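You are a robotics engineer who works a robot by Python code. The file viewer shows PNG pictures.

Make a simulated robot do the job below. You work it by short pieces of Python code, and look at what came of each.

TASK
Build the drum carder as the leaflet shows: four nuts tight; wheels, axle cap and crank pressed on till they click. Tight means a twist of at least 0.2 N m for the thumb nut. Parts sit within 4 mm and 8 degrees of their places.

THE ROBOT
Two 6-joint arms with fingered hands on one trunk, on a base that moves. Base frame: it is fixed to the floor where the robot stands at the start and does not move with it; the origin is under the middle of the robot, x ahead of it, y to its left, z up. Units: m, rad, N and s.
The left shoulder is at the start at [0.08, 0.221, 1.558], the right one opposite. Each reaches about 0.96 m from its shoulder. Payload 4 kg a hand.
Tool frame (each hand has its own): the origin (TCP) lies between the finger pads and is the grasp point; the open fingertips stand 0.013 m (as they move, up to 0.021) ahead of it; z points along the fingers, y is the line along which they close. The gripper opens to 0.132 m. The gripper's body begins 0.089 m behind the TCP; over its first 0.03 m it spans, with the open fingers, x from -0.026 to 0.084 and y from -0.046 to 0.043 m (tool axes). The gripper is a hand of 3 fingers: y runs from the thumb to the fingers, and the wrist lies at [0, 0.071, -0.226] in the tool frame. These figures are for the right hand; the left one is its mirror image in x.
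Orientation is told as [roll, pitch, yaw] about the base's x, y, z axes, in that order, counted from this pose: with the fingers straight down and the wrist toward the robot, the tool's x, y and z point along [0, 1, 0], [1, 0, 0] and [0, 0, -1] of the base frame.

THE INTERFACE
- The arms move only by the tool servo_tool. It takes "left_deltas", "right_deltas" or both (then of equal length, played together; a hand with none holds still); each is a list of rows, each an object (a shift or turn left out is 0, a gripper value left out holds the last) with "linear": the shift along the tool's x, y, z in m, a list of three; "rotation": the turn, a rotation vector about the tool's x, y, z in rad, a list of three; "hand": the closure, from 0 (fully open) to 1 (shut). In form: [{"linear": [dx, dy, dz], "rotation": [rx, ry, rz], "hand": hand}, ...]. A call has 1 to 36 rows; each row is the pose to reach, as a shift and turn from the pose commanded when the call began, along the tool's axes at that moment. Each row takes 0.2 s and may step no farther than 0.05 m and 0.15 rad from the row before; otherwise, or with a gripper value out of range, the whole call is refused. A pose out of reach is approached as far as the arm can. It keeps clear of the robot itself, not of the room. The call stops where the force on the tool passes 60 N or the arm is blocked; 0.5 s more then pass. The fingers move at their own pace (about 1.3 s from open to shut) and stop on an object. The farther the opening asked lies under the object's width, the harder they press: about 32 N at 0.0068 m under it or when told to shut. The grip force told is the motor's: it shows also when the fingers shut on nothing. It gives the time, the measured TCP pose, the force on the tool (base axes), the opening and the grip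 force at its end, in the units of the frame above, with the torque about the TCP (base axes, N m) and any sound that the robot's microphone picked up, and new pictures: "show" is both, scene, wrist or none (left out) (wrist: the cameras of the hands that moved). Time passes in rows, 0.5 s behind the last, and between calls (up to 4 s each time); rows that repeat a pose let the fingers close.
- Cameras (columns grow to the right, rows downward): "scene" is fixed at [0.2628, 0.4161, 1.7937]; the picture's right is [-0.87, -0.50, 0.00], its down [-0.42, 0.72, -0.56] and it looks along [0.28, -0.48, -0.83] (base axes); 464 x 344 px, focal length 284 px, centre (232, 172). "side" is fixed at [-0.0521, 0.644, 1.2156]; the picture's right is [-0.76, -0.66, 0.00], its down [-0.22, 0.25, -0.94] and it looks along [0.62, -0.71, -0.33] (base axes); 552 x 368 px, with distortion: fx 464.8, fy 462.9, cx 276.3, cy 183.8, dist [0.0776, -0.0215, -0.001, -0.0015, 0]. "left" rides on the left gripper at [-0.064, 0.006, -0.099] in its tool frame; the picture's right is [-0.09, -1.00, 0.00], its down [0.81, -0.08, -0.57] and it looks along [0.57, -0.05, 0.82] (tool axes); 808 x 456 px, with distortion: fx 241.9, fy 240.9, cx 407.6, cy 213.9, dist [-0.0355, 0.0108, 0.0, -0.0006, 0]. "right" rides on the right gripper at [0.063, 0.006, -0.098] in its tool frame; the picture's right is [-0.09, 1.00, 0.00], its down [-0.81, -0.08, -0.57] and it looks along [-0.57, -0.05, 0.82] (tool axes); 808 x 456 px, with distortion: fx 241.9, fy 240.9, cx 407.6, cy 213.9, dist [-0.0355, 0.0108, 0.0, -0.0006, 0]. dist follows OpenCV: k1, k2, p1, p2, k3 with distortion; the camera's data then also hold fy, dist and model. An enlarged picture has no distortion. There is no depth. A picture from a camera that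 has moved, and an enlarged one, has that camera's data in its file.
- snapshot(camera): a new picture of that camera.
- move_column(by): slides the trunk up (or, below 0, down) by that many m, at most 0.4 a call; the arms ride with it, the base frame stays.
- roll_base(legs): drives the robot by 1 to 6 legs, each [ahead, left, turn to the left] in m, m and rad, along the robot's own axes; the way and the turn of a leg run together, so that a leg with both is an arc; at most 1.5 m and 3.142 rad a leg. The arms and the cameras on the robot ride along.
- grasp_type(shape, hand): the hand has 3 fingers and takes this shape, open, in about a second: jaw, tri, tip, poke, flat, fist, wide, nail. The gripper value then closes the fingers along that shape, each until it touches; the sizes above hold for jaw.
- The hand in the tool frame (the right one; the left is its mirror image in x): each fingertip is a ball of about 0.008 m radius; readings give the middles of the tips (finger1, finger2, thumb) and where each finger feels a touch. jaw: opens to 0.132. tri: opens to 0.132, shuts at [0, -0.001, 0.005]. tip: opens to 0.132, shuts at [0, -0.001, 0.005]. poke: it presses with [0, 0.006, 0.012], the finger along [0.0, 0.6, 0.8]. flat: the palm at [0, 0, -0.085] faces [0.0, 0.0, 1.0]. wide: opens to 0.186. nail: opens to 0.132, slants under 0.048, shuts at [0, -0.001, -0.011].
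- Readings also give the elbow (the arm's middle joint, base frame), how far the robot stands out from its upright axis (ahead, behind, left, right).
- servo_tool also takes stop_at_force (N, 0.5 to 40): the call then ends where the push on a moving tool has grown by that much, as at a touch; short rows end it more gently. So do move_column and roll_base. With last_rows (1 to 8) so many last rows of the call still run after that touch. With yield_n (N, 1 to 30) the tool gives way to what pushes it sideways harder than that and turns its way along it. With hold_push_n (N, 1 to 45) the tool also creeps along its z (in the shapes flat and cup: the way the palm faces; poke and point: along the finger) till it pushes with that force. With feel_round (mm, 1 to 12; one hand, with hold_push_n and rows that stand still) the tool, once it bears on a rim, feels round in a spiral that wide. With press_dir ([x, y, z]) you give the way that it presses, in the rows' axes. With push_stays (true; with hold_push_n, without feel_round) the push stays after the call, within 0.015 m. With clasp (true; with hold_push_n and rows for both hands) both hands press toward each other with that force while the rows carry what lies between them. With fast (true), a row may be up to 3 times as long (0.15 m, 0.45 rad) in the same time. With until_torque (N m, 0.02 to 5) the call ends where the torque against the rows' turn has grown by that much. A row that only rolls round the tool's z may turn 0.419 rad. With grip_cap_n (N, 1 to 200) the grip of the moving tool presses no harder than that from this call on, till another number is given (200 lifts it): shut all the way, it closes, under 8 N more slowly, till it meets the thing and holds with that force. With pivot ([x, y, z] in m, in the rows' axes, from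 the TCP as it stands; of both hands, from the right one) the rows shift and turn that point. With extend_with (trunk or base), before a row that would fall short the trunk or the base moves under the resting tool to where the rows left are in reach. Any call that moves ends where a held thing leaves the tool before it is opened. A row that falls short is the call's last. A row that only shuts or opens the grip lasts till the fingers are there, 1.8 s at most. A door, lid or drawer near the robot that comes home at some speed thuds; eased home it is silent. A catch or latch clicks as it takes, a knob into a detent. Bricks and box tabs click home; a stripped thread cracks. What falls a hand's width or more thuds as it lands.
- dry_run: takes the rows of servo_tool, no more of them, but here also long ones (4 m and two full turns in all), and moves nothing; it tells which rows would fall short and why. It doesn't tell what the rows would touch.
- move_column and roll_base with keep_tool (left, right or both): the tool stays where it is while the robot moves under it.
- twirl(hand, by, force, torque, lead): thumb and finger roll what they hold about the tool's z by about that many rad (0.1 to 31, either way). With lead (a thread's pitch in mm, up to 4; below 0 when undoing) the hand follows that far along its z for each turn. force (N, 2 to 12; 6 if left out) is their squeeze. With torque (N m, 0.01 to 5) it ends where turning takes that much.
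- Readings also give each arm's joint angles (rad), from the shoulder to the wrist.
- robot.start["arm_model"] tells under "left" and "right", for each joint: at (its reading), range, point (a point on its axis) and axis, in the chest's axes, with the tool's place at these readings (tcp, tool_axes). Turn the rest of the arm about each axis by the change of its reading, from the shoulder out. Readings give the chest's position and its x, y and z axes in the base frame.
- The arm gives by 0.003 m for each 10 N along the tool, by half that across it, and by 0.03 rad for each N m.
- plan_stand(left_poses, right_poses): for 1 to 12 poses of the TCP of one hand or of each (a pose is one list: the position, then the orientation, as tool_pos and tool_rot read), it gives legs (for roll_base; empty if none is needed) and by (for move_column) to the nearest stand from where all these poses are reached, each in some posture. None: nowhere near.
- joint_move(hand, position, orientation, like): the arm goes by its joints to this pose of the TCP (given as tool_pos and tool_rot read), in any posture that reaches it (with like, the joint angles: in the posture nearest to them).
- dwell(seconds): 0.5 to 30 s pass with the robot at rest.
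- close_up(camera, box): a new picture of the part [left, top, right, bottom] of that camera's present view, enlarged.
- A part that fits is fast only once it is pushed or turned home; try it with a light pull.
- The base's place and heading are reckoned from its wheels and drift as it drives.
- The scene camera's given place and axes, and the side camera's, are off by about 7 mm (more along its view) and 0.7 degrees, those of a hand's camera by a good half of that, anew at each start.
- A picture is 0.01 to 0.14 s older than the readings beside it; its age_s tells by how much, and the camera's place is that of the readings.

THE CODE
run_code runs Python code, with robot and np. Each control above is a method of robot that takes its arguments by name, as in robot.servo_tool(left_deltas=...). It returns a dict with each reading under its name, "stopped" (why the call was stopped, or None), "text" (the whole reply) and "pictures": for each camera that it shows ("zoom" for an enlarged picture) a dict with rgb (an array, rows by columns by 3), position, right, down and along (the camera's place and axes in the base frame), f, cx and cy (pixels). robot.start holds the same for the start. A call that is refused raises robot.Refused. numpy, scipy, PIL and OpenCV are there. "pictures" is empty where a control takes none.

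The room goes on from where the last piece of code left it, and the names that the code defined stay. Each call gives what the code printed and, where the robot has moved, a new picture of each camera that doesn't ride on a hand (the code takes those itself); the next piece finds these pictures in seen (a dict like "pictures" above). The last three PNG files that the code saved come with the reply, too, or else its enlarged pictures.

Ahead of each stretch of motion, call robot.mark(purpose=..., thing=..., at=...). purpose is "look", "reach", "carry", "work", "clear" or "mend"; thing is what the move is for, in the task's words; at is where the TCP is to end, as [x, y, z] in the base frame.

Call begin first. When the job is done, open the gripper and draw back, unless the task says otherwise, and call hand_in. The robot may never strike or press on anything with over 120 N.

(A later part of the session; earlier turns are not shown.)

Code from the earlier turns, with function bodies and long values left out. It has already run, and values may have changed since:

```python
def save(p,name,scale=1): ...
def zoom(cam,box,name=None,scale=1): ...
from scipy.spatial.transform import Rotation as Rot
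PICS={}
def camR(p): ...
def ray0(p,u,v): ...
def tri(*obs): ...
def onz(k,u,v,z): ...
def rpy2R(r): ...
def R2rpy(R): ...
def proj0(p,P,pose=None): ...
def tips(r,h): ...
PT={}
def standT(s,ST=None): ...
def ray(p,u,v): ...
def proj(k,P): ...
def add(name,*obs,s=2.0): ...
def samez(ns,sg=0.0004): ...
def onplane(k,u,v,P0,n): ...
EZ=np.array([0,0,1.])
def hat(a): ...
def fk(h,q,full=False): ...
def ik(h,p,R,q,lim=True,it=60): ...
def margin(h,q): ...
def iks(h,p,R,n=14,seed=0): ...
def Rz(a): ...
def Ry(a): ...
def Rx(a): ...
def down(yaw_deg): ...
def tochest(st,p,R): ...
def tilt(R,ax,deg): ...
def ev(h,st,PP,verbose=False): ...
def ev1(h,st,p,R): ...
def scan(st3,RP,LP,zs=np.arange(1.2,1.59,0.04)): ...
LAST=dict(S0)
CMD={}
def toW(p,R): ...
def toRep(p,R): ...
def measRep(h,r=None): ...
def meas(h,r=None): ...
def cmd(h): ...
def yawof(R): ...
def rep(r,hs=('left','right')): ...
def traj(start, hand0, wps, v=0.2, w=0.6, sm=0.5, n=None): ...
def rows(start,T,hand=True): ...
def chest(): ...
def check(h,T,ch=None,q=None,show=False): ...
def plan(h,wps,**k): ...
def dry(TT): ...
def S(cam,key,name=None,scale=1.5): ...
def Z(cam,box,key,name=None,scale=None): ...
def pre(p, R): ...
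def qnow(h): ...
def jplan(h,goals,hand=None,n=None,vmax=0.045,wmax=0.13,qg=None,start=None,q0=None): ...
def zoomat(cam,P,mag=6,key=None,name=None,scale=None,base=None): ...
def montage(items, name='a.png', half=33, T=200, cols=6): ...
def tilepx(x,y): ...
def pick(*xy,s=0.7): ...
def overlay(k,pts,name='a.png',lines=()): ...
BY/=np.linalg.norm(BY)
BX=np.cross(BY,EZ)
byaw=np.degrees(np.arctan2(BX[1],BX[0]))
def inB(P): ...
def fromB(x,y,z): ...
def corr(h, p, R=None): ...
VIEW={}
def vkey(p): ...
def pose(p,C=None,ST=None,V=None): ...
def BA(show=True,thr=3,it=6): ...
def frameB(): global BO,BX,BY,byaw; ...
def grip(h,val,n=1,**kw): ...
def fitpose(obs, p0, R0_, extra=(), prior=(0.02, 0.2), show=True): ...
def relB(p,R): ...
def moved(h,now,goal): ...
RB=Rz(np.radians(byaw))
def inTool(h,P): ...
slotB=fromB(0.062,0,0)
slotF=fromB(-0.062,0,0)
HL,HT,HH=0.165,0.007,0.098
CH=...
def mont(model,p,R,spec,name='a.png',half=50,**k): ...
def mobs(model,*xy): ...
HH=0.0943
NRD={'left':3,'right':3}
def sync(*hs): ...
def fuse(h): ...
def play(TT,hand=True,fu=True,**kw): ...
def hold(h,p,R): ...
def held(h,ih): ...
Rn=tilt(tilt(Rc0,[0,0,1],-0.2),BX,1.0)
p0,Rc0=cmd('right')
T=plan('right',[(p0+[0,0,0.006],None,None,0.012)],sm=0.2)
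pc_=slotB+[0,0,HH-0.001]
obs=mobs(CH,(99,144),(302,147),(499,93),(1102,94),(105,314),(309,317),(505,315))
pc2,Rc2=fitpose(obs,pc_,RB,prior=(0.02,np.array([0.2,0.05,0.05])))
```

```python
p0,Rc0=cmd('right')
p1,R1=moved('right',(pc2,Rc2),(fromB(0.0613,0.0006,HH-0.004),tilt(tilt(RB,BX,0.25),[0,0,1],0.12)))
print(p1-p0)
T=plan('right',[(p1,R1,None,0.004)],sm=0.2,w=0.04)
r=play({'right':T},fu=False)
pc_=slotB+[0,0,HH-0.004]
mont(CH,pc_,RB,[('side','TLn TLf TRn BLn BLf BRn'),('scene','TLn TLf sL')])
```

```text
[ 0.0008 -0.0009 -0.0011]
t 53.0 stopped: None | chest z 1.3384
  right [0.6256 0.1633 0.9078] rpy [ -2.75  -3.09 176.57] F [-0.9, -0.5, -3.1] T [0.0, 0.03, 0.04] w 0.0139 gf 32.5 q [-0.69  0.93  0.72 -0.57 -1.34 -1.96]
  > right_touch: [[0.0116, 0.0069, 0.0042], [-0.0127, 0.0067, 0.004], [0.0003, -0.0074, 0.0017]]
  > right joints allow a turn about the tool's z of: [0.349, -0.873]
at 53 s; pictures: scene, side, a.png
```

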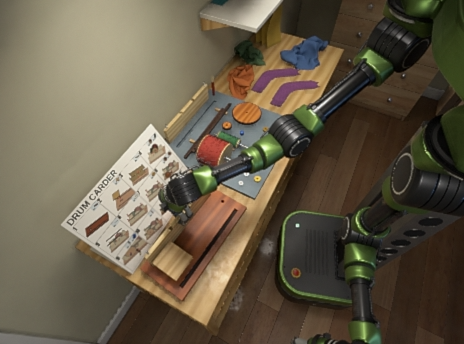

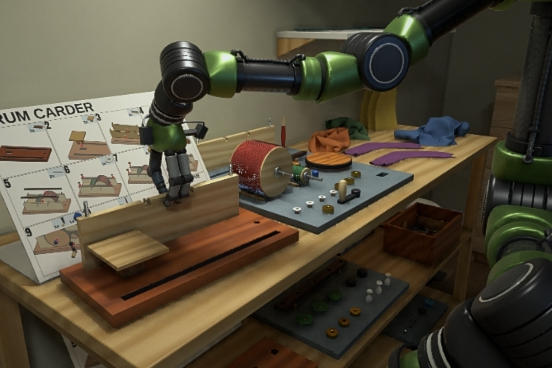

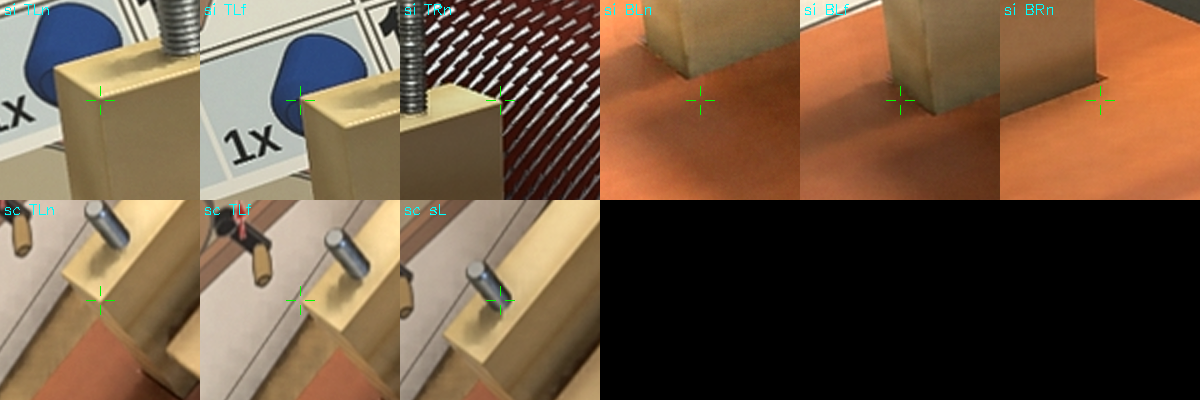

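```python
p0,Rc0=cmd('right')
robot.mark(purpose='work',thing='side wall',at=[float(p0[0]),float(p0[1]),float(p0[2]-0.01)])
T=plan('right',[(p0-[0,0,0.016],None,None,0.02)],sm=0.2)
r=play({'right':T},stop_at_force=12)
mont(CH,slotB+[0,0,HH-0.0135],RB,[('side','TLn TLf TRn'),('scene','TLn TLf sL')])
```

```text
t 54.4 stopped: None | chest z 1.3391
  right [0.6278 0.1621 0.8967] rpy [ -2.86  -3.04 176.46] F [0.2, -3.0, 5.6] T [-0.08, 0.04, -0.01] w 0.0146 gf 31.9 q [-0.69  0.94  0.67 -0.57 -1.3  -1.94]
  > right_touch: [[0.0112, 0.0073, 0.0024], [-0.0129, 0.0065, 0.004], [-0.0002, -0.0061, 0.0023]]
  > right joints allow a turn about the tool's z of: [0.175, -0.873]
at 54 s; pictures: scene, side, a.png
```

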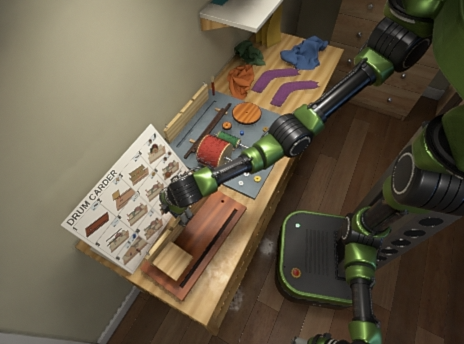

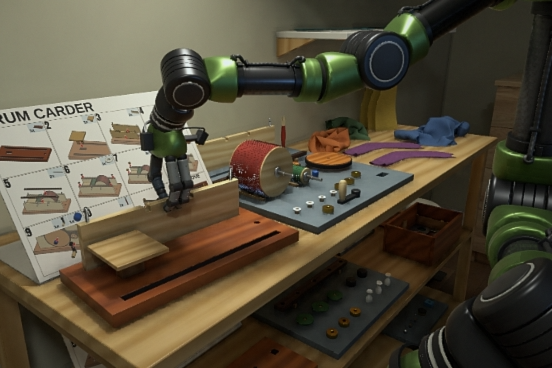

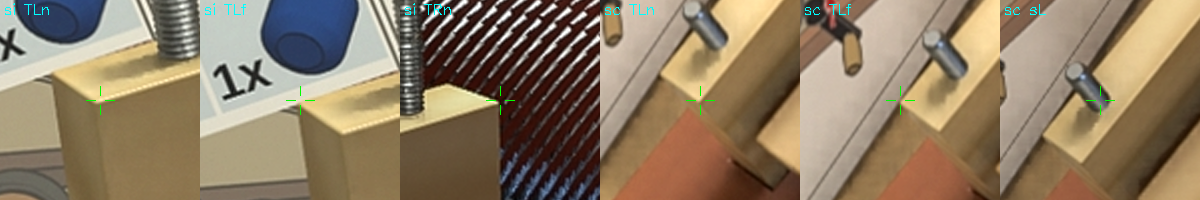

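```python
pm,Rm=meas('right'); K0=pm+Rm@[0,-0.05,-0.04]
zoomat('side',K0,6,'sdK','a.png'); Z('right',[225,170,425,300],'rK','b.png')
```

```text
at 54 s; pictures: a.png, b.png
```

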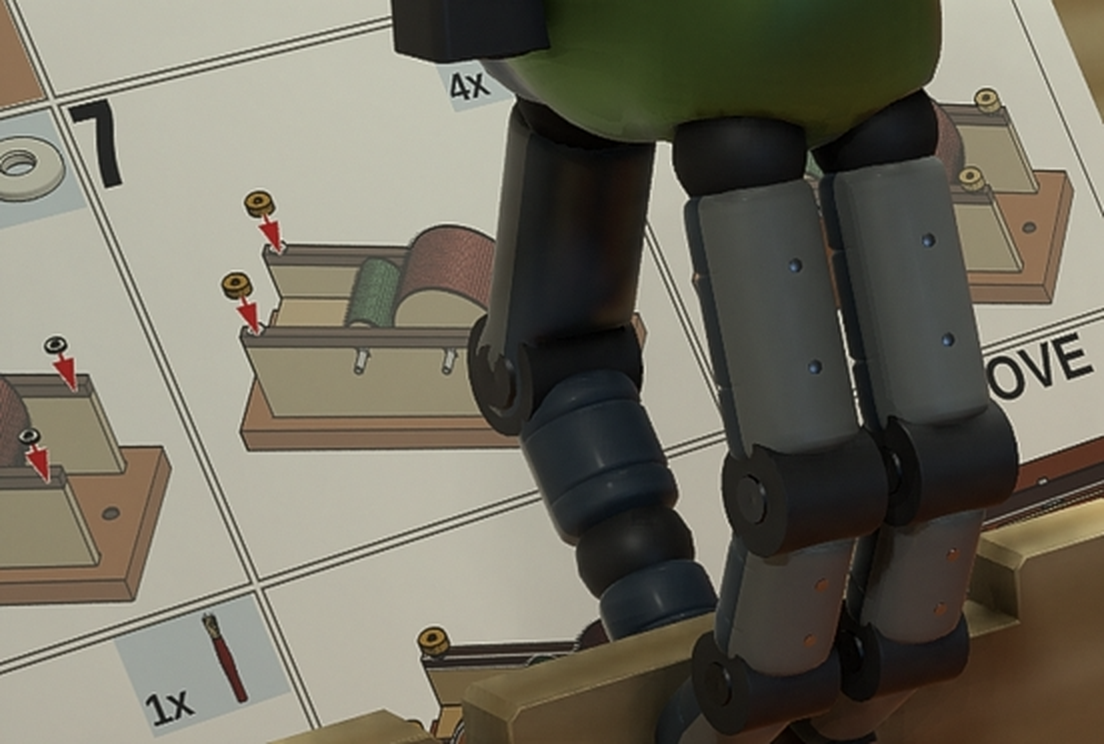

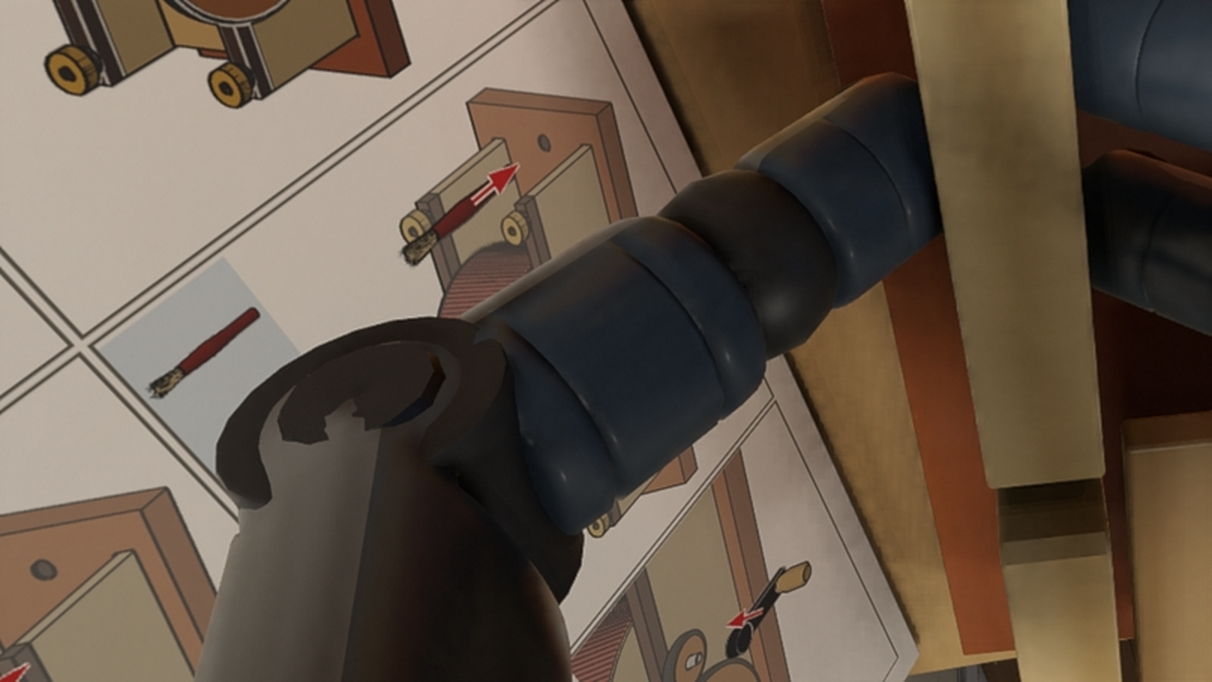

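```python
for w in (0.009,0.011,0.013):
    print(w,inTool('right',onplane('sdK',494,373,pm-w*Rm[:,0],Rm[:,0])),inTool('right',onplane('rK',361,393,pm+w*Rm[:,0],Rm[:,0])),inTool('right',onplane('rK',217,455,pm+w*Rm[:,0],Rm[:,0])))
for k,uv in (('r3',(357,390)),('r6',(361,390))):
    p_,R_=toW(*PICS[k]['tool']['right']); print(k,R_.T@(onplane(k,*uv,p_+0.011*R_[:,0],R_[:,0])-p_))
```

```text
0.009 [-0.009  -0.0506 -0.0411] [ 0.009  -0.0479 -0.0409] [ 0.009  -0.0557 -0.0465]
0.011 [-0.011  -0.0471 -0.0421] [ 0.011  -0.046  -0.0432] [ 0.011  -0.0536 -0.0487]
0.013 [-0.013  -0.0436 -0.0431] [ 0.013  -0.0441 -0.0455] [ 0.013  -0.0514 -0.0508]
r3 [ 0.011  -0.0599 -0.0474]
r6 [ 0.011  -0.0584 -0.051 ]
at 54 s; pictures: none, as the robot has not moved
```

```python
cB=np.array([0.9185,-0.2918,0.9027]); RMB=Rz(np.radians(1.45))
RgB=tilt(down(181.45),RMB[:,1],-14); gB=cB+[-0.0007,0,-0.0075]
p0,Rc0=cmd('right')
T=plan('right',[(p0+[0,0,0.004],None,0.8),(p0+[0,0,0.06],None,None,0.15),([0.66,-0.02,0.99],down(179)),([0.74,-0.22,0.995],tilt(down(181.45),RMB[:,1],-7),0.82),(gB+[-0.012,0,0.07],RgB,0.835),(gB+[-0.0025,0,0.03],None,None,0.08)],v=0.22)
check('right',T); r=robot.dry_run(right_deltas=rows(cmd('right'),T)); print(r['text'])
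if 'fall short' not in r['text']:
    robot.mark(purpose='reach',thing='side wall',at=[float(x) for x in gB])
    r=play({'right':T}); print('cmd-meas',cmd('right')[0]-meas('right')[0],LAST['right_fingertips'])
    Z('right',[260,0,560,300],'r9','a.png'); zoomat('scene',gB+[0,0,0.04],6,'scG2','b.png')
```

```text
check right 22 rows; margin(row,joint) (np.float64(0.078), 18, 5) max dq 0.2 ik err 0.0 q end [ 0.13  0.59  1.32 -0.2  -0.99 -2.91]
every row is in reach
right fingertips at the last pose, as now bent (base frame): [[0.9, -0.304, 0.917], [0.9, -0.28, 0.917], [0.923, -0.291, 0.925]]
t 61.4 stopped: None | chest z 1.3391
  right [ 0.914  -0.2929  0.9239] rpy [   0.     14.09 -178.89] F [0.2, 0.7, 0.0] T [0.02, -0.01, -0.03] w 0.0213 gf 0.0 q [ 0.13  0.57  1.35 -0.21 -1.   -2.9 ]
  > right joints allow a turn about the tool's z of: [2.443, 0.0]
cmd-meas [0.001  0.0008 0.001 ] [[0.0119, 0.0188, 0.0054], [-0.0118, 0.0189, 0.0057], [-0.0002, -0.0197, 0.0043]]
at 61 s; pictures: scene, side, a.png, b.png
```

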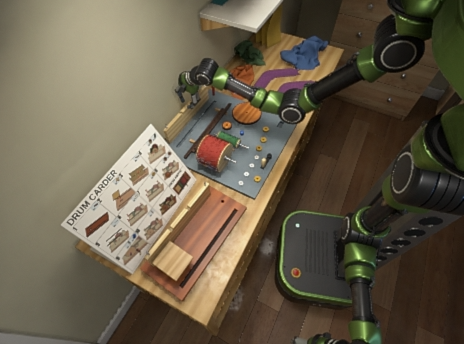

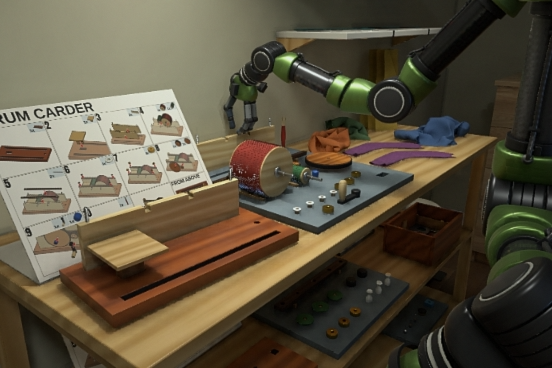

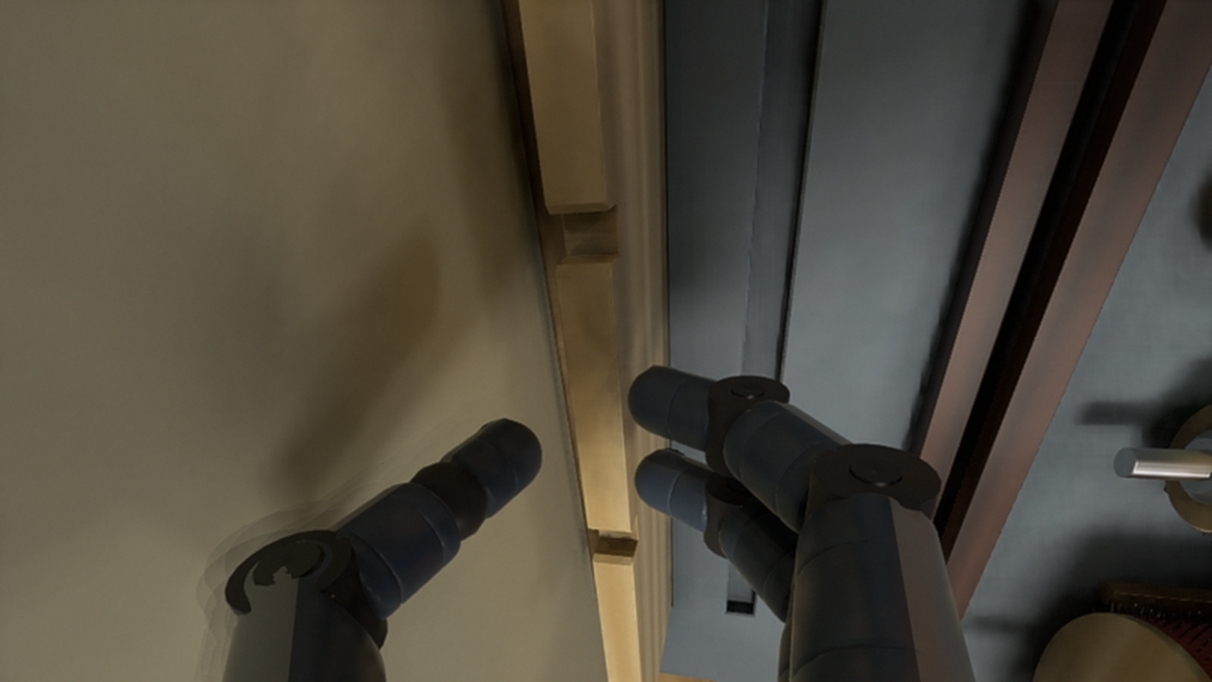

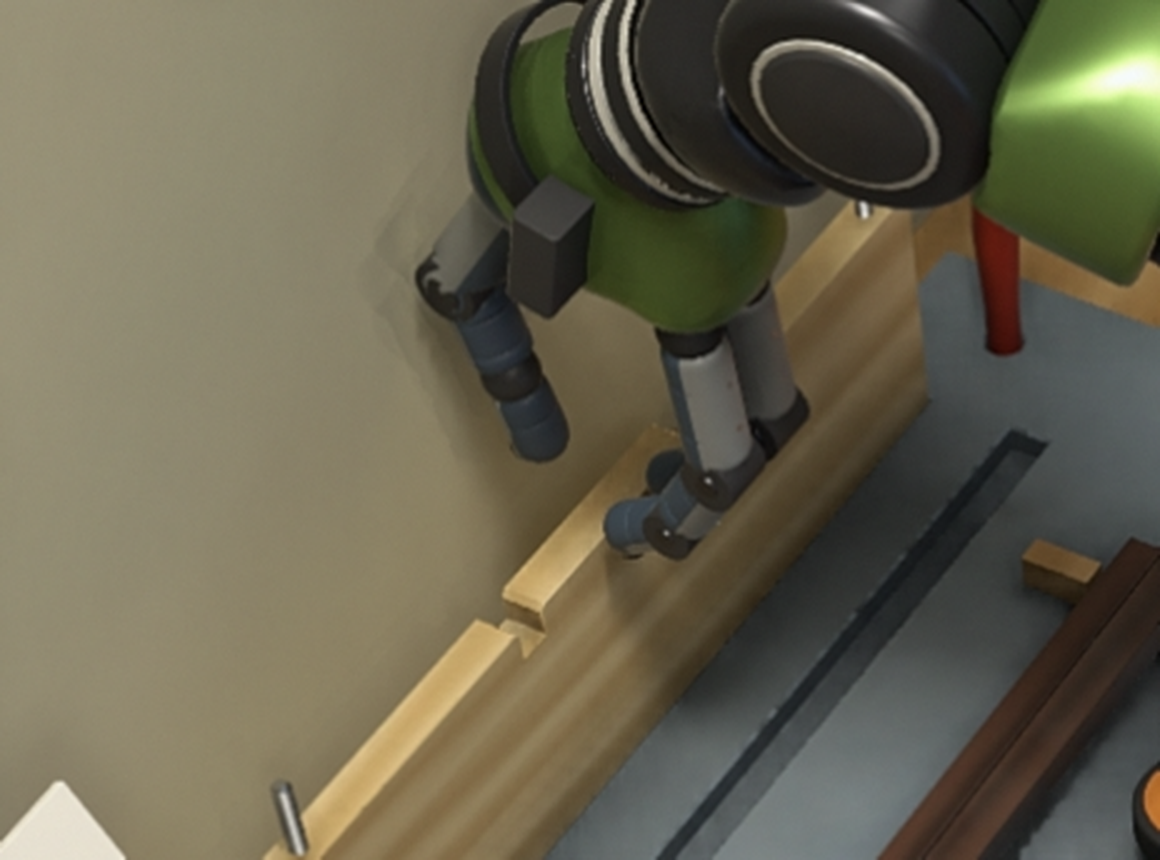

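```python
def usecmd(p):
    h=p['cam']; pm,Rm=measRep(h); pc,Rc=CMD[h]; D=Rc@Rm.T; o=np.array(p['position']); R=camR(p)
    VIEW[vkey(p)]=np.r_[Rot.from_matrix(R.T@D@R).as_rotvec(),R.T@(pc+D@(o-pm)-o)]
usecmd(PICS['r9'])
q=[onz('r9',u,v,0.9027) for u,v in [(545,205),(607,203),(557,265),(612,262),(594,563),(632,565)]]; print(np.array(q))
print(PT['nB2a_f'],PT['nB2a_n'],PT['nB2b_f'],PT['nB2b_n'])
```

```text
[[ 0.9301 -0.344   0.9027]
 [ 0.9159 -0.344   0.9027]
 [ 0.9287 -0.3313  0.9027]
 [ 0.9154 -0.332   0.9027]
 [ 0.9261 -0.2357  0.9027]
 [ 0.9129 -0.2371  0.9027]]
[ 0.9267 -0.3453  0.9026] [ 0.9131 -0.3456  0.9027] [ 0.9263 -0.3309  0.9027] [ 0.9127 -0.3315  0.9028]
at 61 s; pictures: none, as the robot has not moved
```

```python
montage([('scene','studB1b',PT['studB1b']),('side','studB1b',PT['studB1b']),('right','w1',PT['w1']),('right','smallwheel',PT['smallwheel']),('right','railhole1',PT['railhole1'])],'a.png',half=50)
```

```text
at 61 s; pictures: a.png
```

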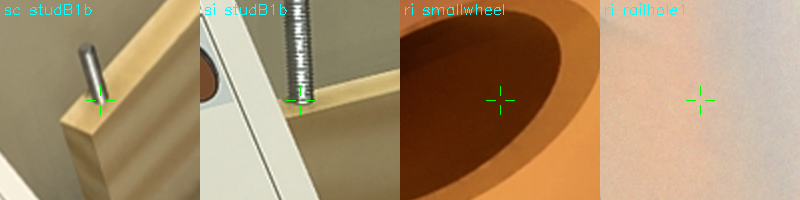

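```python
def shift_est(h,d,dR=None):
    p,R=cmd(h); CMD[h]=toRep(p+np.asarray(d),R if dR is None else dR@R); NRD[h]=6
shift_est('right',[-0.0025,-0.001,0])
T=plan('right',[(gB+[-0.002,0,0],tilt(RgB,EZ,0.1),None,0.05)],sm=0.3)
p,R,_=T[-1]; T+= [(p+[0.0005,0,0],R,0.87),(p+[0.001,0,0],R,0.95),(p+[0.001,0,0],R,1.0),(p+[0.001,0,0],R,1.0)]
r=play({'right':T},grip_cap_n=20); print('cmd-meas',cmd('right')[0]-meas('right')[0],LAST['right_fingertips'])
Z('right',[260,0,560,300],'r10','a.png')
```

```text
t 64.0 stopped: None | chest z 1.339
  right [ 0.9175 -0.2913  0.8935] rpy [  -0.06   13.81 -178.78] F [-1.2, 0.5, 0.6] T [-0.01, 0.12, -0.01] w 0.0156 gf 19.6 q [ 0.13  0.56  1.27 -0.22 -0.92 -2.88]
  > left_mean force: [-0.15, -0.04, -0.02]
  > right_mean force: [-1.63, -0.55, 0.17]
  > right_touch: [[0.0114, 0.008, 0.0052], [-0.0115, 0.009, 0.0059], [-0.0004, -0.0078, 0.0013]]
  > right joints allow a turn about the tool's z of: [2.094, 0.0]
cmd-meas [-0.0006 -0.0004  0.0014] [[0.0117, 0.0147, 0.0038], [-0.0123, 0.0137, 0.0033], [-0.0001, -0.0127, 0.0023]]
at 64 s; pictures: scene, side, a.png
```

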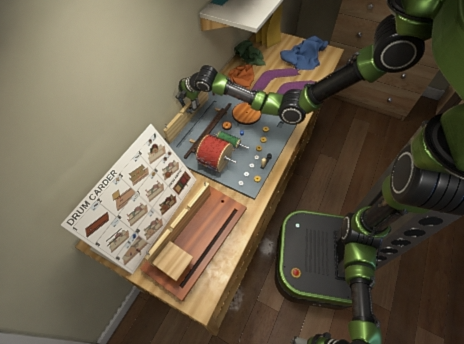

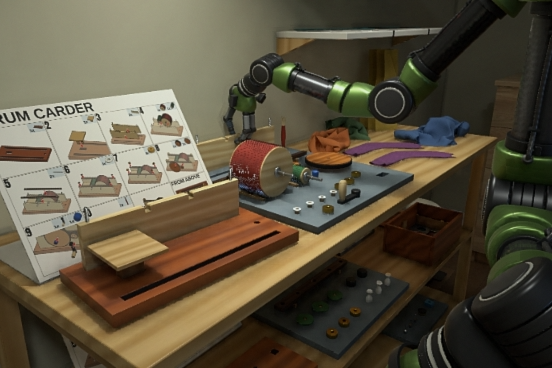

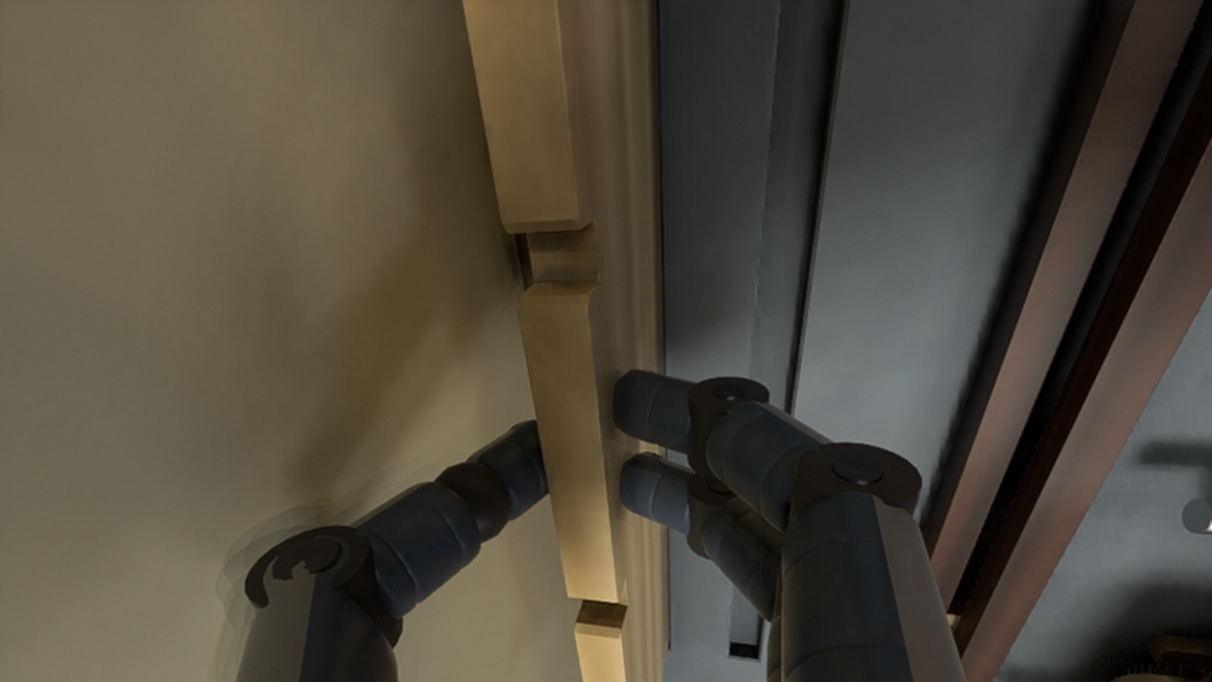

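```python
robot.mark(purpose='carry',thing='side wall',at=[float(slotF[0]),float(slotF[1]),0.898])
p0,Rc0=cmd('right'); pgB,RgBc=p0.copy(),Rc0.copy()
T=plan('right',[(p0+[-0.0005,0,0.018],None,None,0.025)],sm=0.2)
r=play({'right':T},stop_at_force=22,fu=False)
zoomat('scene',cB+[0,0.08,-0.02],4,'scG3','a.png')
```

```text
t 65.4 stopped: None | chest z 1.3391
  right [ 0.9184 -0.2917  0.9124] rpy [  -0.06   14.15 -178.72] F [-0.7, -0.1, -2.7] T [0.03, 0.02, 0.02] w 0.0154 gf 19.7 q [ 0.13  0.57  1.31 -0.21 -0.96 -2.89]
  > right_touch: [[0.0117, 0.0084, 0.0044], [-0.0122, 0.0078, 0.0048], [0.0, -0.0061, 0.0018]]
  > right joints allow a turn about the tool's z of: [2.094, 0.0]
at 65 s; pictures: scene, side, a.png
```

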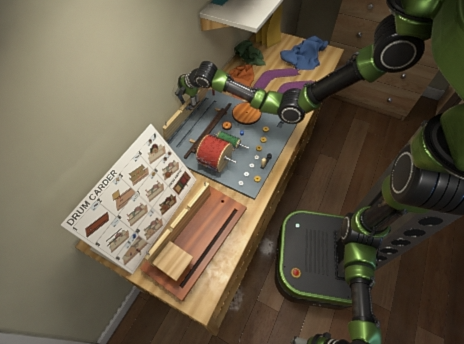

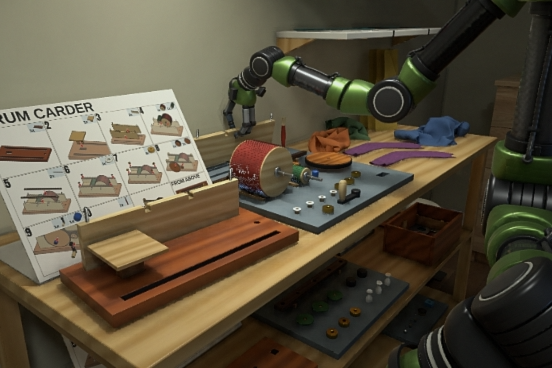

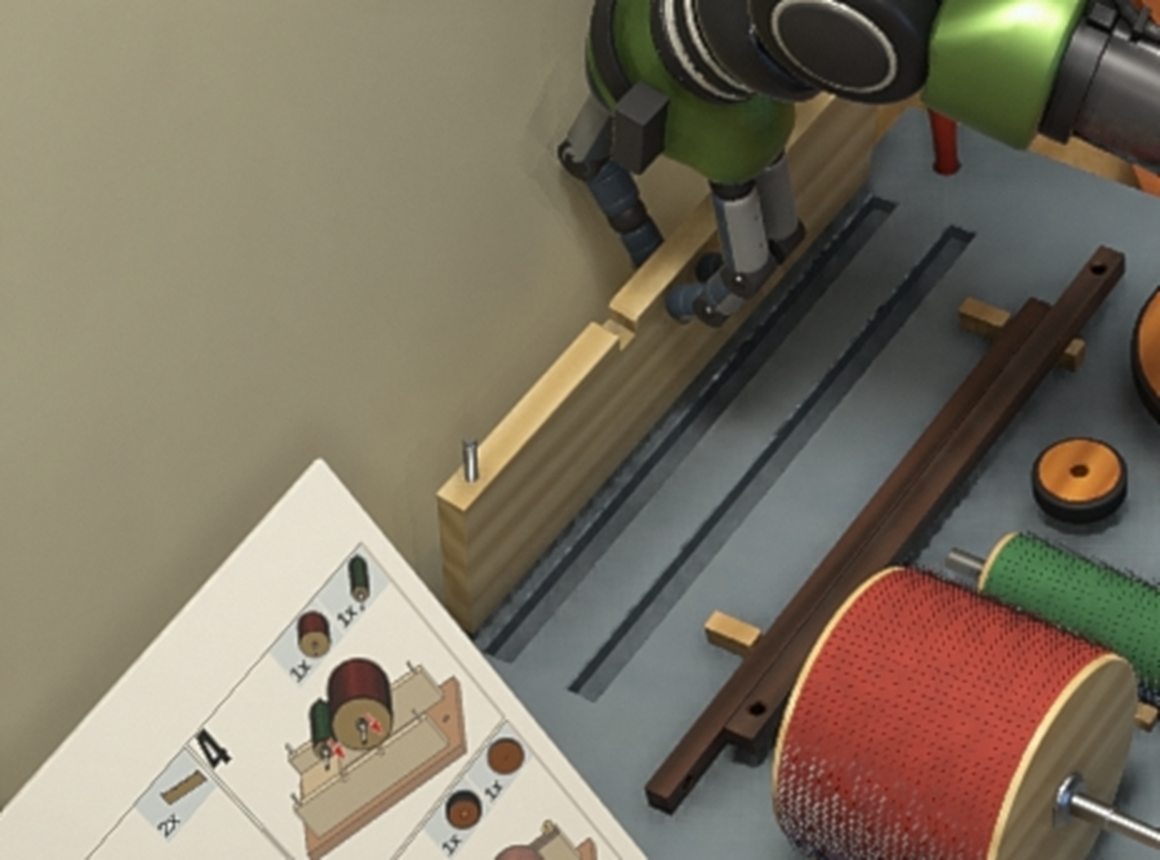

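```python
p0,Rc0=cmd('right'); Ru=tilt(Rc0,RMB[:,1],10); Rp=Rz(np.radians(byaw-1.45))@Ru
hov=slotF+[0,0,0.087+0.053]
T=plan('right',[(p0+[-0.02,0,0.06],tilt(Rc0,RMB[:,1],4),None,0.15),([0.84,-0.285,1.05],None),([0.68,-0.24,1.056],None),([0.57,-0.14,1.05],tilt(Rp,BY,-5)),([0.515,0.04,1.0],None),(hov+[0,-0.01,0.02],Rp),(hov,None,None,0.1)],v=0.2)
check('right',T); r=robot.dry_run(right_deltas=rows(cmd('right'),T)); print(r['text'])
if 'fall short' not in r['text']:
    r=play({'right':T}); print('cmd-meas',cmd('right')[0]-meas('right')[0])
    pm,Rm=cmd('right'); pc_=pm+[0,0,0.0078]; Rc_=RB
    mont(CH,pc_,Rc_,[('side','TLn TLf TRn BLn BLf BRn'),('scene','TLn TLf BLn BLf sL TRn')],half=66)
```

```text
check right 25 rows; margin(row,joint) (np.float64(0.048), 5, 5) max dq 0.16 ik err 0.0 q end [-0.91  0.8   1.11 -0.74 -1.66 -1.98]
every row is in reach
right fingertips at the last pose, as now bent (base frame): [[0.49, 0.163, 0.958], [0.492, 0.187, 0.957], [0.517, 0.174, 0.962]]
t 71.4 stopped: None | chest z 1.3391
  right [0.5069 0.1736 0.9626] rpy [  0.11   4.18 176.4 ] F [0.0, 0.9, -3.9] T [-0.02, 0.01, 0.03] w 0.0154 gf 19.8 q [-0.91  0.8   1.1  -0.75 -1.66 -1.97]
  > right_touch: [[0.0116, 0.0077, 0.0037], [-0.0111, 0.0077, 0.0043], [0.0004, -0.0062, 0.0019]]
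  > right joints allow a turn about the tool's z of: [1.047, -1.047]
cmd-meas [-0.0018 -0.0021  0.0013]
at 71 s; pictures: scene, side, a.png
```

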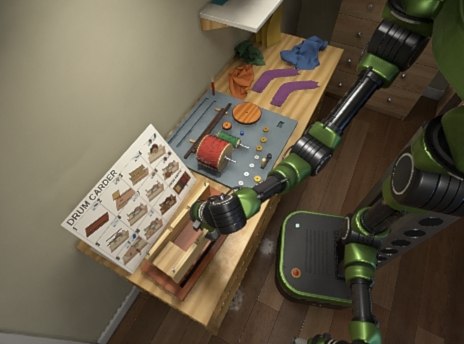

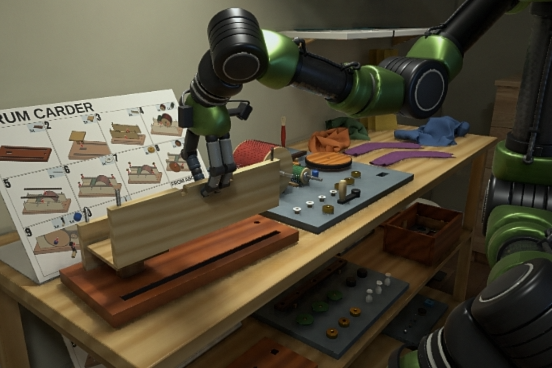

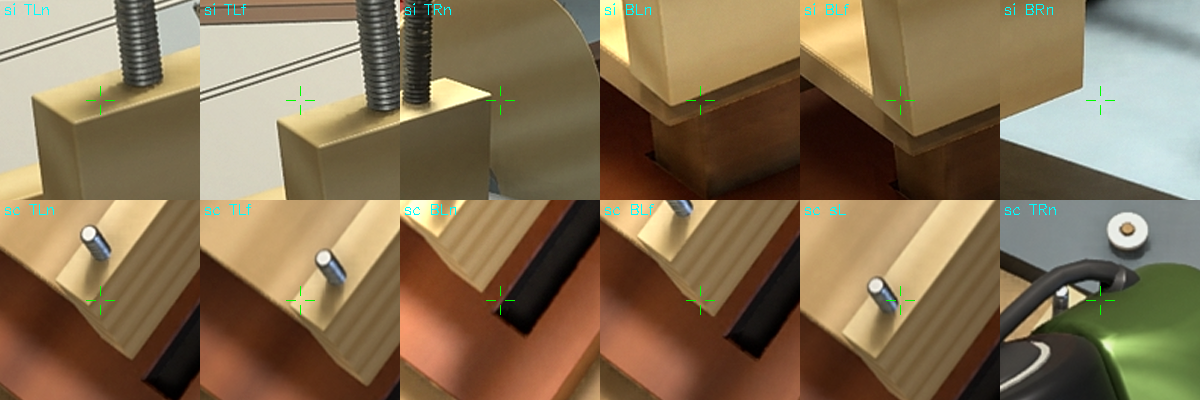

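```python
obs=mobs(CH,(75,123),(277,122),(491,94),(671,107),(874,106),(1083,86),(90,306),(290,308),(484,293),(884,308))
pc_,Rc_=fitpose(obs,pc_,Rc_); print(relB(pc_,Rc_))
IH=hold('right',pc_,Rc_)
p1,R1=moved('right',(pc_,Rc_),(slotF+[0,0,HH+0.003],RB))
T=plan('right',[(p1+[0,0,0.048],R1,None,0.04),(p1,None,None,0.06)],sm=0.4,w=0.15); check('right',T)
r=play({'right':T},fu=False); pc_,Rc_=held('right',IH); print(relB(pc_,Rc_))
mont(CH,pc_,Rc_,[('side','TLn TLf TRn BLn BLf BRn'),('scene','TLn TLf BLn BLf sL TRn')],half=33)
```

```text
res px [-0.4  1.3 -1.  -1.3  0.1 -0.5  0.9  0.9 -0.1 -0.9 -0.3  0.6 -0.6  0.6 -0.7 -1.2 -0.7  0.7  3.4 -0.8] extra []
(array([-60.6,   3.6, 147. ]), array([-1.08, -2.66, -0.55]))
 check right 8 rows; margin(row,joint) (np.float64(0.35), 1, 4) max dq 0.02 ik err 0.0 q end [-0.89  0.75  1.06 -0.68 -1.57 -1.92]
t 73.5 stopped: None | chest z 1.3391
  right [0.5043 0.1673 0.9133] rpy [ -1.09   1.38 176.86] F [0.5, 0.1, -2.9] T [-0.03, 0.01, 0.05] w 0.0154 gf 19.8 q [-0.9   0.75  1.07 -0.69 -1.58 -1.92]
  > right_touch: [[0.012, 0.008, 0.0036], [-0.0116, 0.0082, 0.0057], [0.0003, -0.0062, 0.0022]]
  > right joints allow a turn about the tool's z of: [1.047, -1.047]
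(array([-62. ,  -0. ,  97.3]), array([-0., -0.,  0.]))
at 74 s; pictures: scene, side, a.png
```

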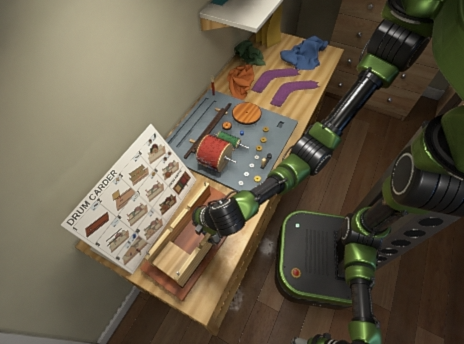

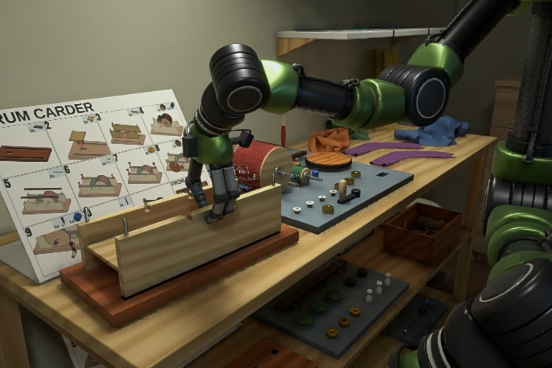

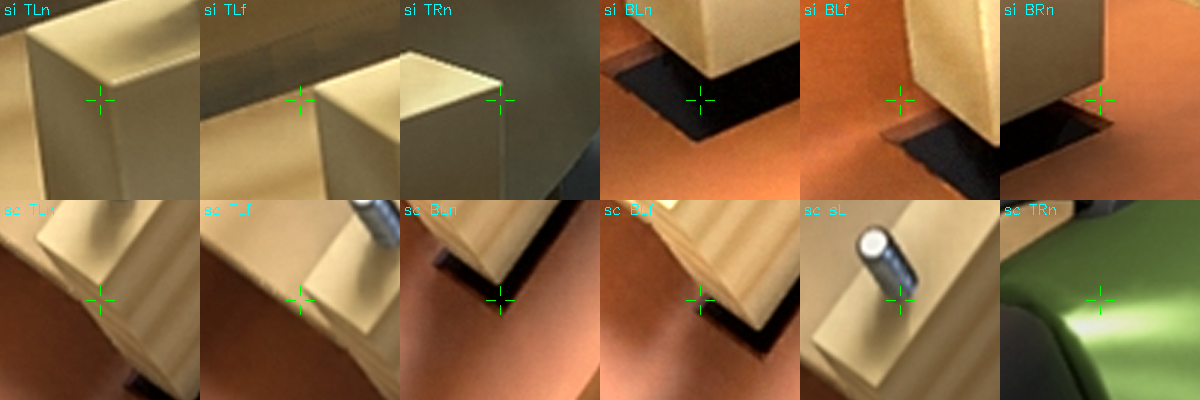

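```python
obs=mobs(CH,(111,82),(314,89),(502,83),(710,80),(913,82),(1104,79),(102,288),(303,287),(500,287),(903,286))
pc_,Rc_=fitpose(obs,pc_,Rc_); print(relB(pc_,Rc_))
for y in (HL,-HL): print(inB(pc_+Rc_@[0,y,-HH]))
IH=hold('right',pc_,Rc_)
p1,R1=moved('right',(pc_,Rc_),(slotF+0.0002*BY+[0,0,HH+0.0008],RB))
T=plan('right',[(p1+[0,0,0.0015],R1,None,0.008),(p1,None,None,0.008)],sm=0.2)
r=play({'right':T},fu=False); pc_,Rc_=held('right',IH)
mont(CH,pc_,Rc_,[('side','TLn TLf TRn BLn BLf BRn'),('scene','TLn TLf BLn BLf sL')],half=25)
```

```text
res px [ 0.5  1.1 -0.5 -1.2  0.4 -0.2  0.9  0.3 -0.1 -0.4 -0.4  0.4 -0.2 -0.1 -0.6  0.2  0.2 -0.2 -0.6  0.6] extra []
(array([-61. ,  -1.6,  98.1]), array([-0.16, -0.19,  0.02]))
[-0.0608  0.1632  0.0034]
[-0.0606 -0.1668  0.0043]
t 74.7 stopped: None | chest z 1.3391
  right [0.5047 0.1695 0.9102] rpy [ -1.26   1.09 176.92] F [0.0, 0.1, -2.7] T [0.01, -0.03, 0.0] w 0.0154 gf 19.9 q [-0.9   0.75  1.06 -0.68 -1.57 -1.91]
  > right_touch: [[0.0118, 0.008, 0.0043], [-0.0118, 0.0075, 0.0046], [0.0, -0.0057, 0.0019]]
  > right joints allow a turn about the tool's z of: [0.873, -1.047]
at 75 s; pictures: scene, side, a.png
```

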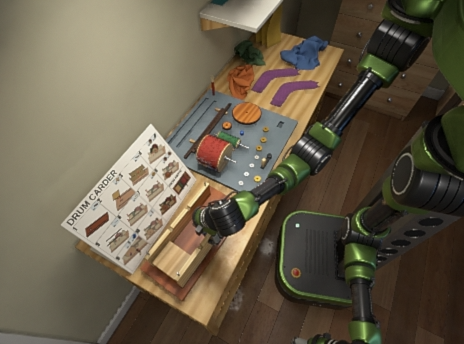

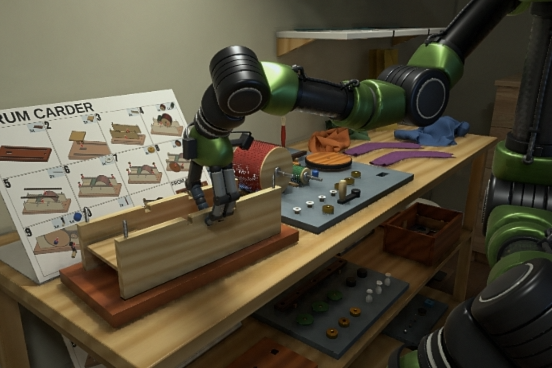

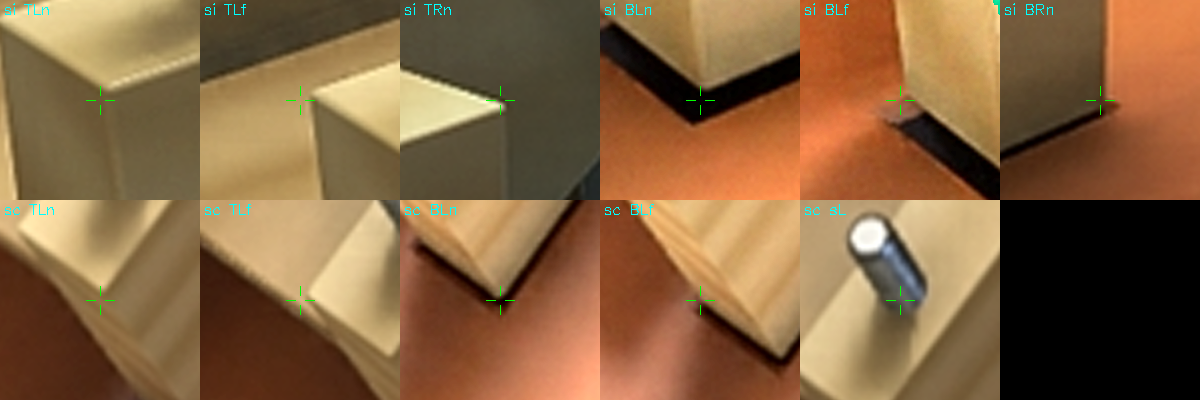

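```python
p0,Rc0=cmd('right')
T=plan('right',[(p0+0.0004*BY-[0,0,0.0004],None,None,0.003),(p0+0.0004*BY-[0,0,0.005],None,None,0.01)],sm=0.2)
r=play({'right':T},fu=False); pc_,Rc_=held('right',IH)
mont(CH,pc_,Rc_,[('side','TLn TLf TRn BLn BLf BRn')],half=33)
```

```text
t 75.9 stopped: None | chest z 1.3391
  right [0.5044 0.1712 0.9066] rpy [ -1.38   1.2  176.97] F [-0.2, 3.0, -1.6] T [-0.03, -0.01, -0.02] w 0.0153 gf 20.1 q [-0.9   0.75  1.05 -0.68 -1.56 -1.9 ]
  > right_touch: [[0.0116, 0.0065, 0.004], [-0.0111, 0.0068, 0.0046], [0.0001, -0.0071, 0.0019]]
  > right joints allow a turn about the tool's z of: [0.873, -1.047]
at 76 s; pictures: scene, side, a.png
```

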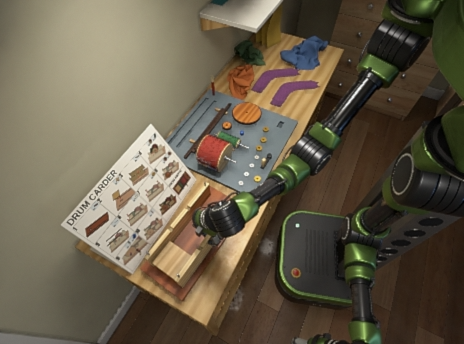

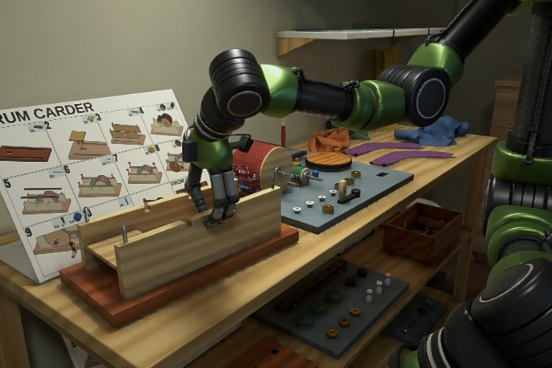

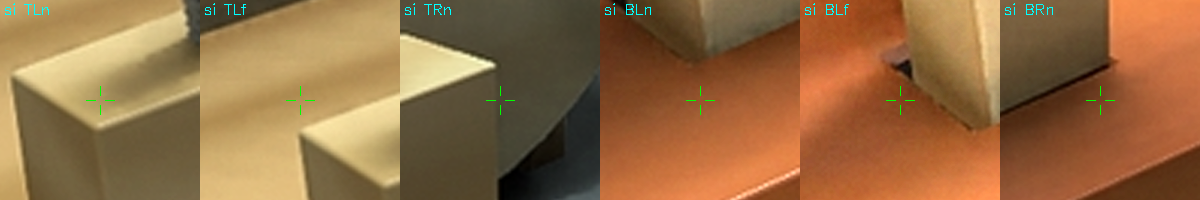

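```python
p0,Rc0=cmd('right')
T=plan('right',[(p0+0.0018*BY+[0,0,0.0005],tilt(Rc0,BX,0.5),None,0.004)],sm=0.2,w=0.02)
r=play({'right':T},fu=False)
pc_=slotF+[0,0,HH-0.0037]
mont(CH,pc_,RB,[('side','TLn TLf TRn BLn BLf BRn')],half=33)
```

```text
t 76.7 stopped: None | chest z 1.3391
  right [0.5052 0.1723 0.9056] rpy [ -1.26   1.09 176.92] F [-0.1, 1.0, -2.0] T [-0.06, 0.0, -0.01] w 0.0144 gf 20.7 q [-0.9   0.76  1.04 -0.68 -1.56 -1.9 ]
  > right_touch: [[0.0118, 0.007, 0.0042], [-0.011, 0.0069, 0.0048], [-0.0001, -0.0069, 0.002]]
  > right joints allow a turn about the tool's z of: [0.873, -1.047]
at 77 s; pictures: scene, side, a.png
```

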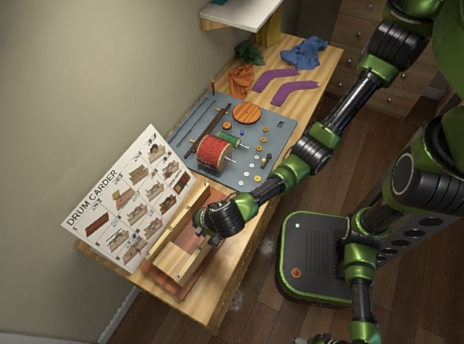

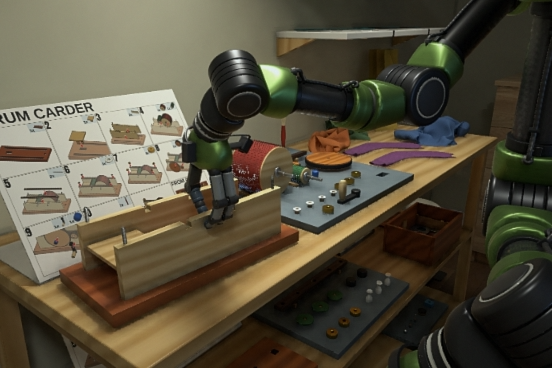

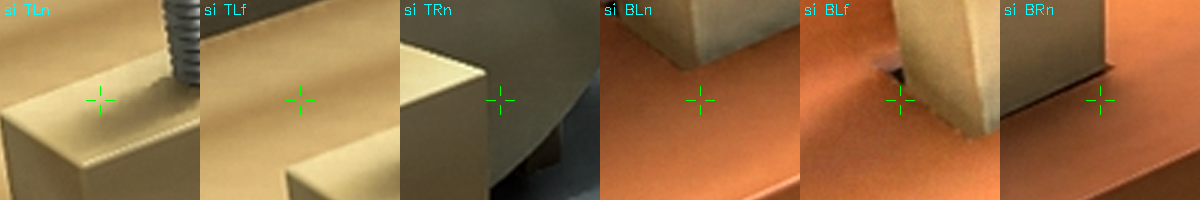

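```python
p0,Rc0=cmd('right')
robot.mark(purpose='mend',thing='side wall',at=[float(p0[0]),float(p0[1]),float(p0[2]+0.003)])
T=plan('right',[(p0-0.0006*BY+[0,0,0.0035],None,None,0.01)],sm=0.2)
r=play({'right':T},fu=False)
pc_=slotF+[0,0,HH-0.001]
mont(CH,pc_,RB,[('side','TLn TLf TRn BLn BLf BRn'),('scene','TLn TLf sL')],half=33)
```

```text
t 77.6 stopped: None | chest z 1.3391
  right [0.5059 0.1719 0.9089] rpy [ -1.78   1.26 176.86] F [-0.5, 0.5, -3.7] T [-0.03, 0.02, 0.04] w 0.0143 gf 19.4 q [-0.89  0.75  1.06 -0.68 -1.56 -1.9 ]
  > right_touch: [[0.0117, 0.0071, 0.004], [-0.012, 0.0065, 0.0048], [0.0003, -0.0067, 0.0017]]
  > right joints allow a turn about the tool's z of: [0.873, -1.047]
at 78 s; pictures: scene, side, a.png
```

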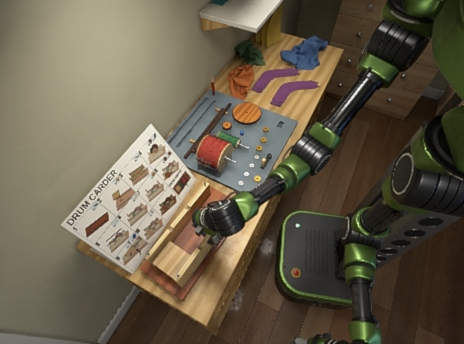

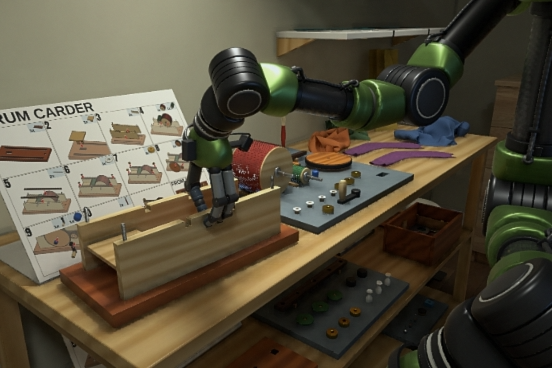

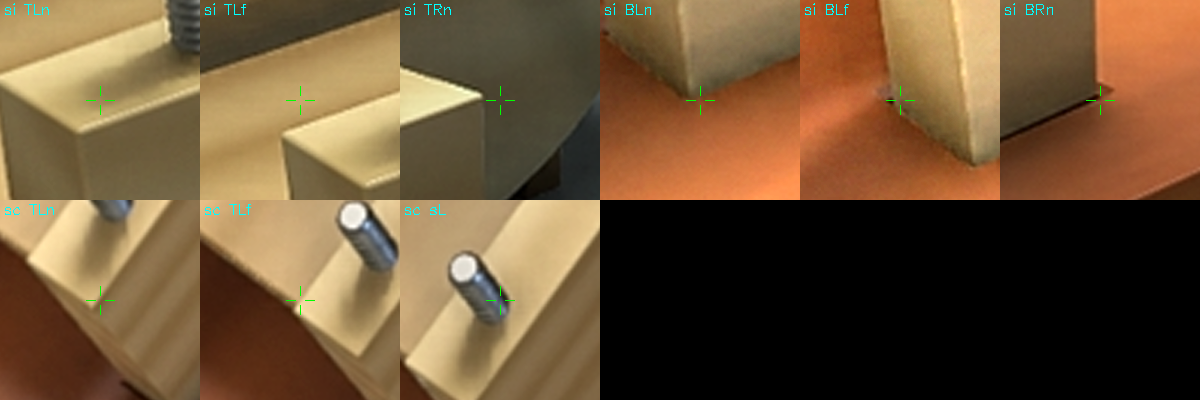

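```python
p0,Rc0=cmd('right')
T=plan('right',[(p0-0.0009*BY+[0,0,-0.0028],tilt(Rc0,BX,0.9),None,0.004)],sm=0.2,w=0.02)
r=play({'right':T},fu=False)
pc_=slotF+[0,0,HH-0.004]
mont(CH,pc_,RB,[('side','TLn TLf TRn BLn BLf BRn')],half=33)
```

```text
t 78.9 stopped: None | chest z 1.3391
  right [0.5048 0.1714 0.9068] rpy [ -2.29   1.32 176.97] F [-0.3, -1.4, -1.9] T [0.02, 0.0, -0.01] w 0.0143 gf 19.8 q [-0.89  0.74  1.07 -0.68 -1.55 -1.9 ]
  > right_touch: [[0.0121, 0.0068, 0.0042], [-0.0107, 0.007, 0.0048], [0.0011, -0.0066, 0.0018]]
  > right joints allow a turn about the tool's z of: [1.047, -1.047]
at 79 s; pictures: scene, side, a.png
```

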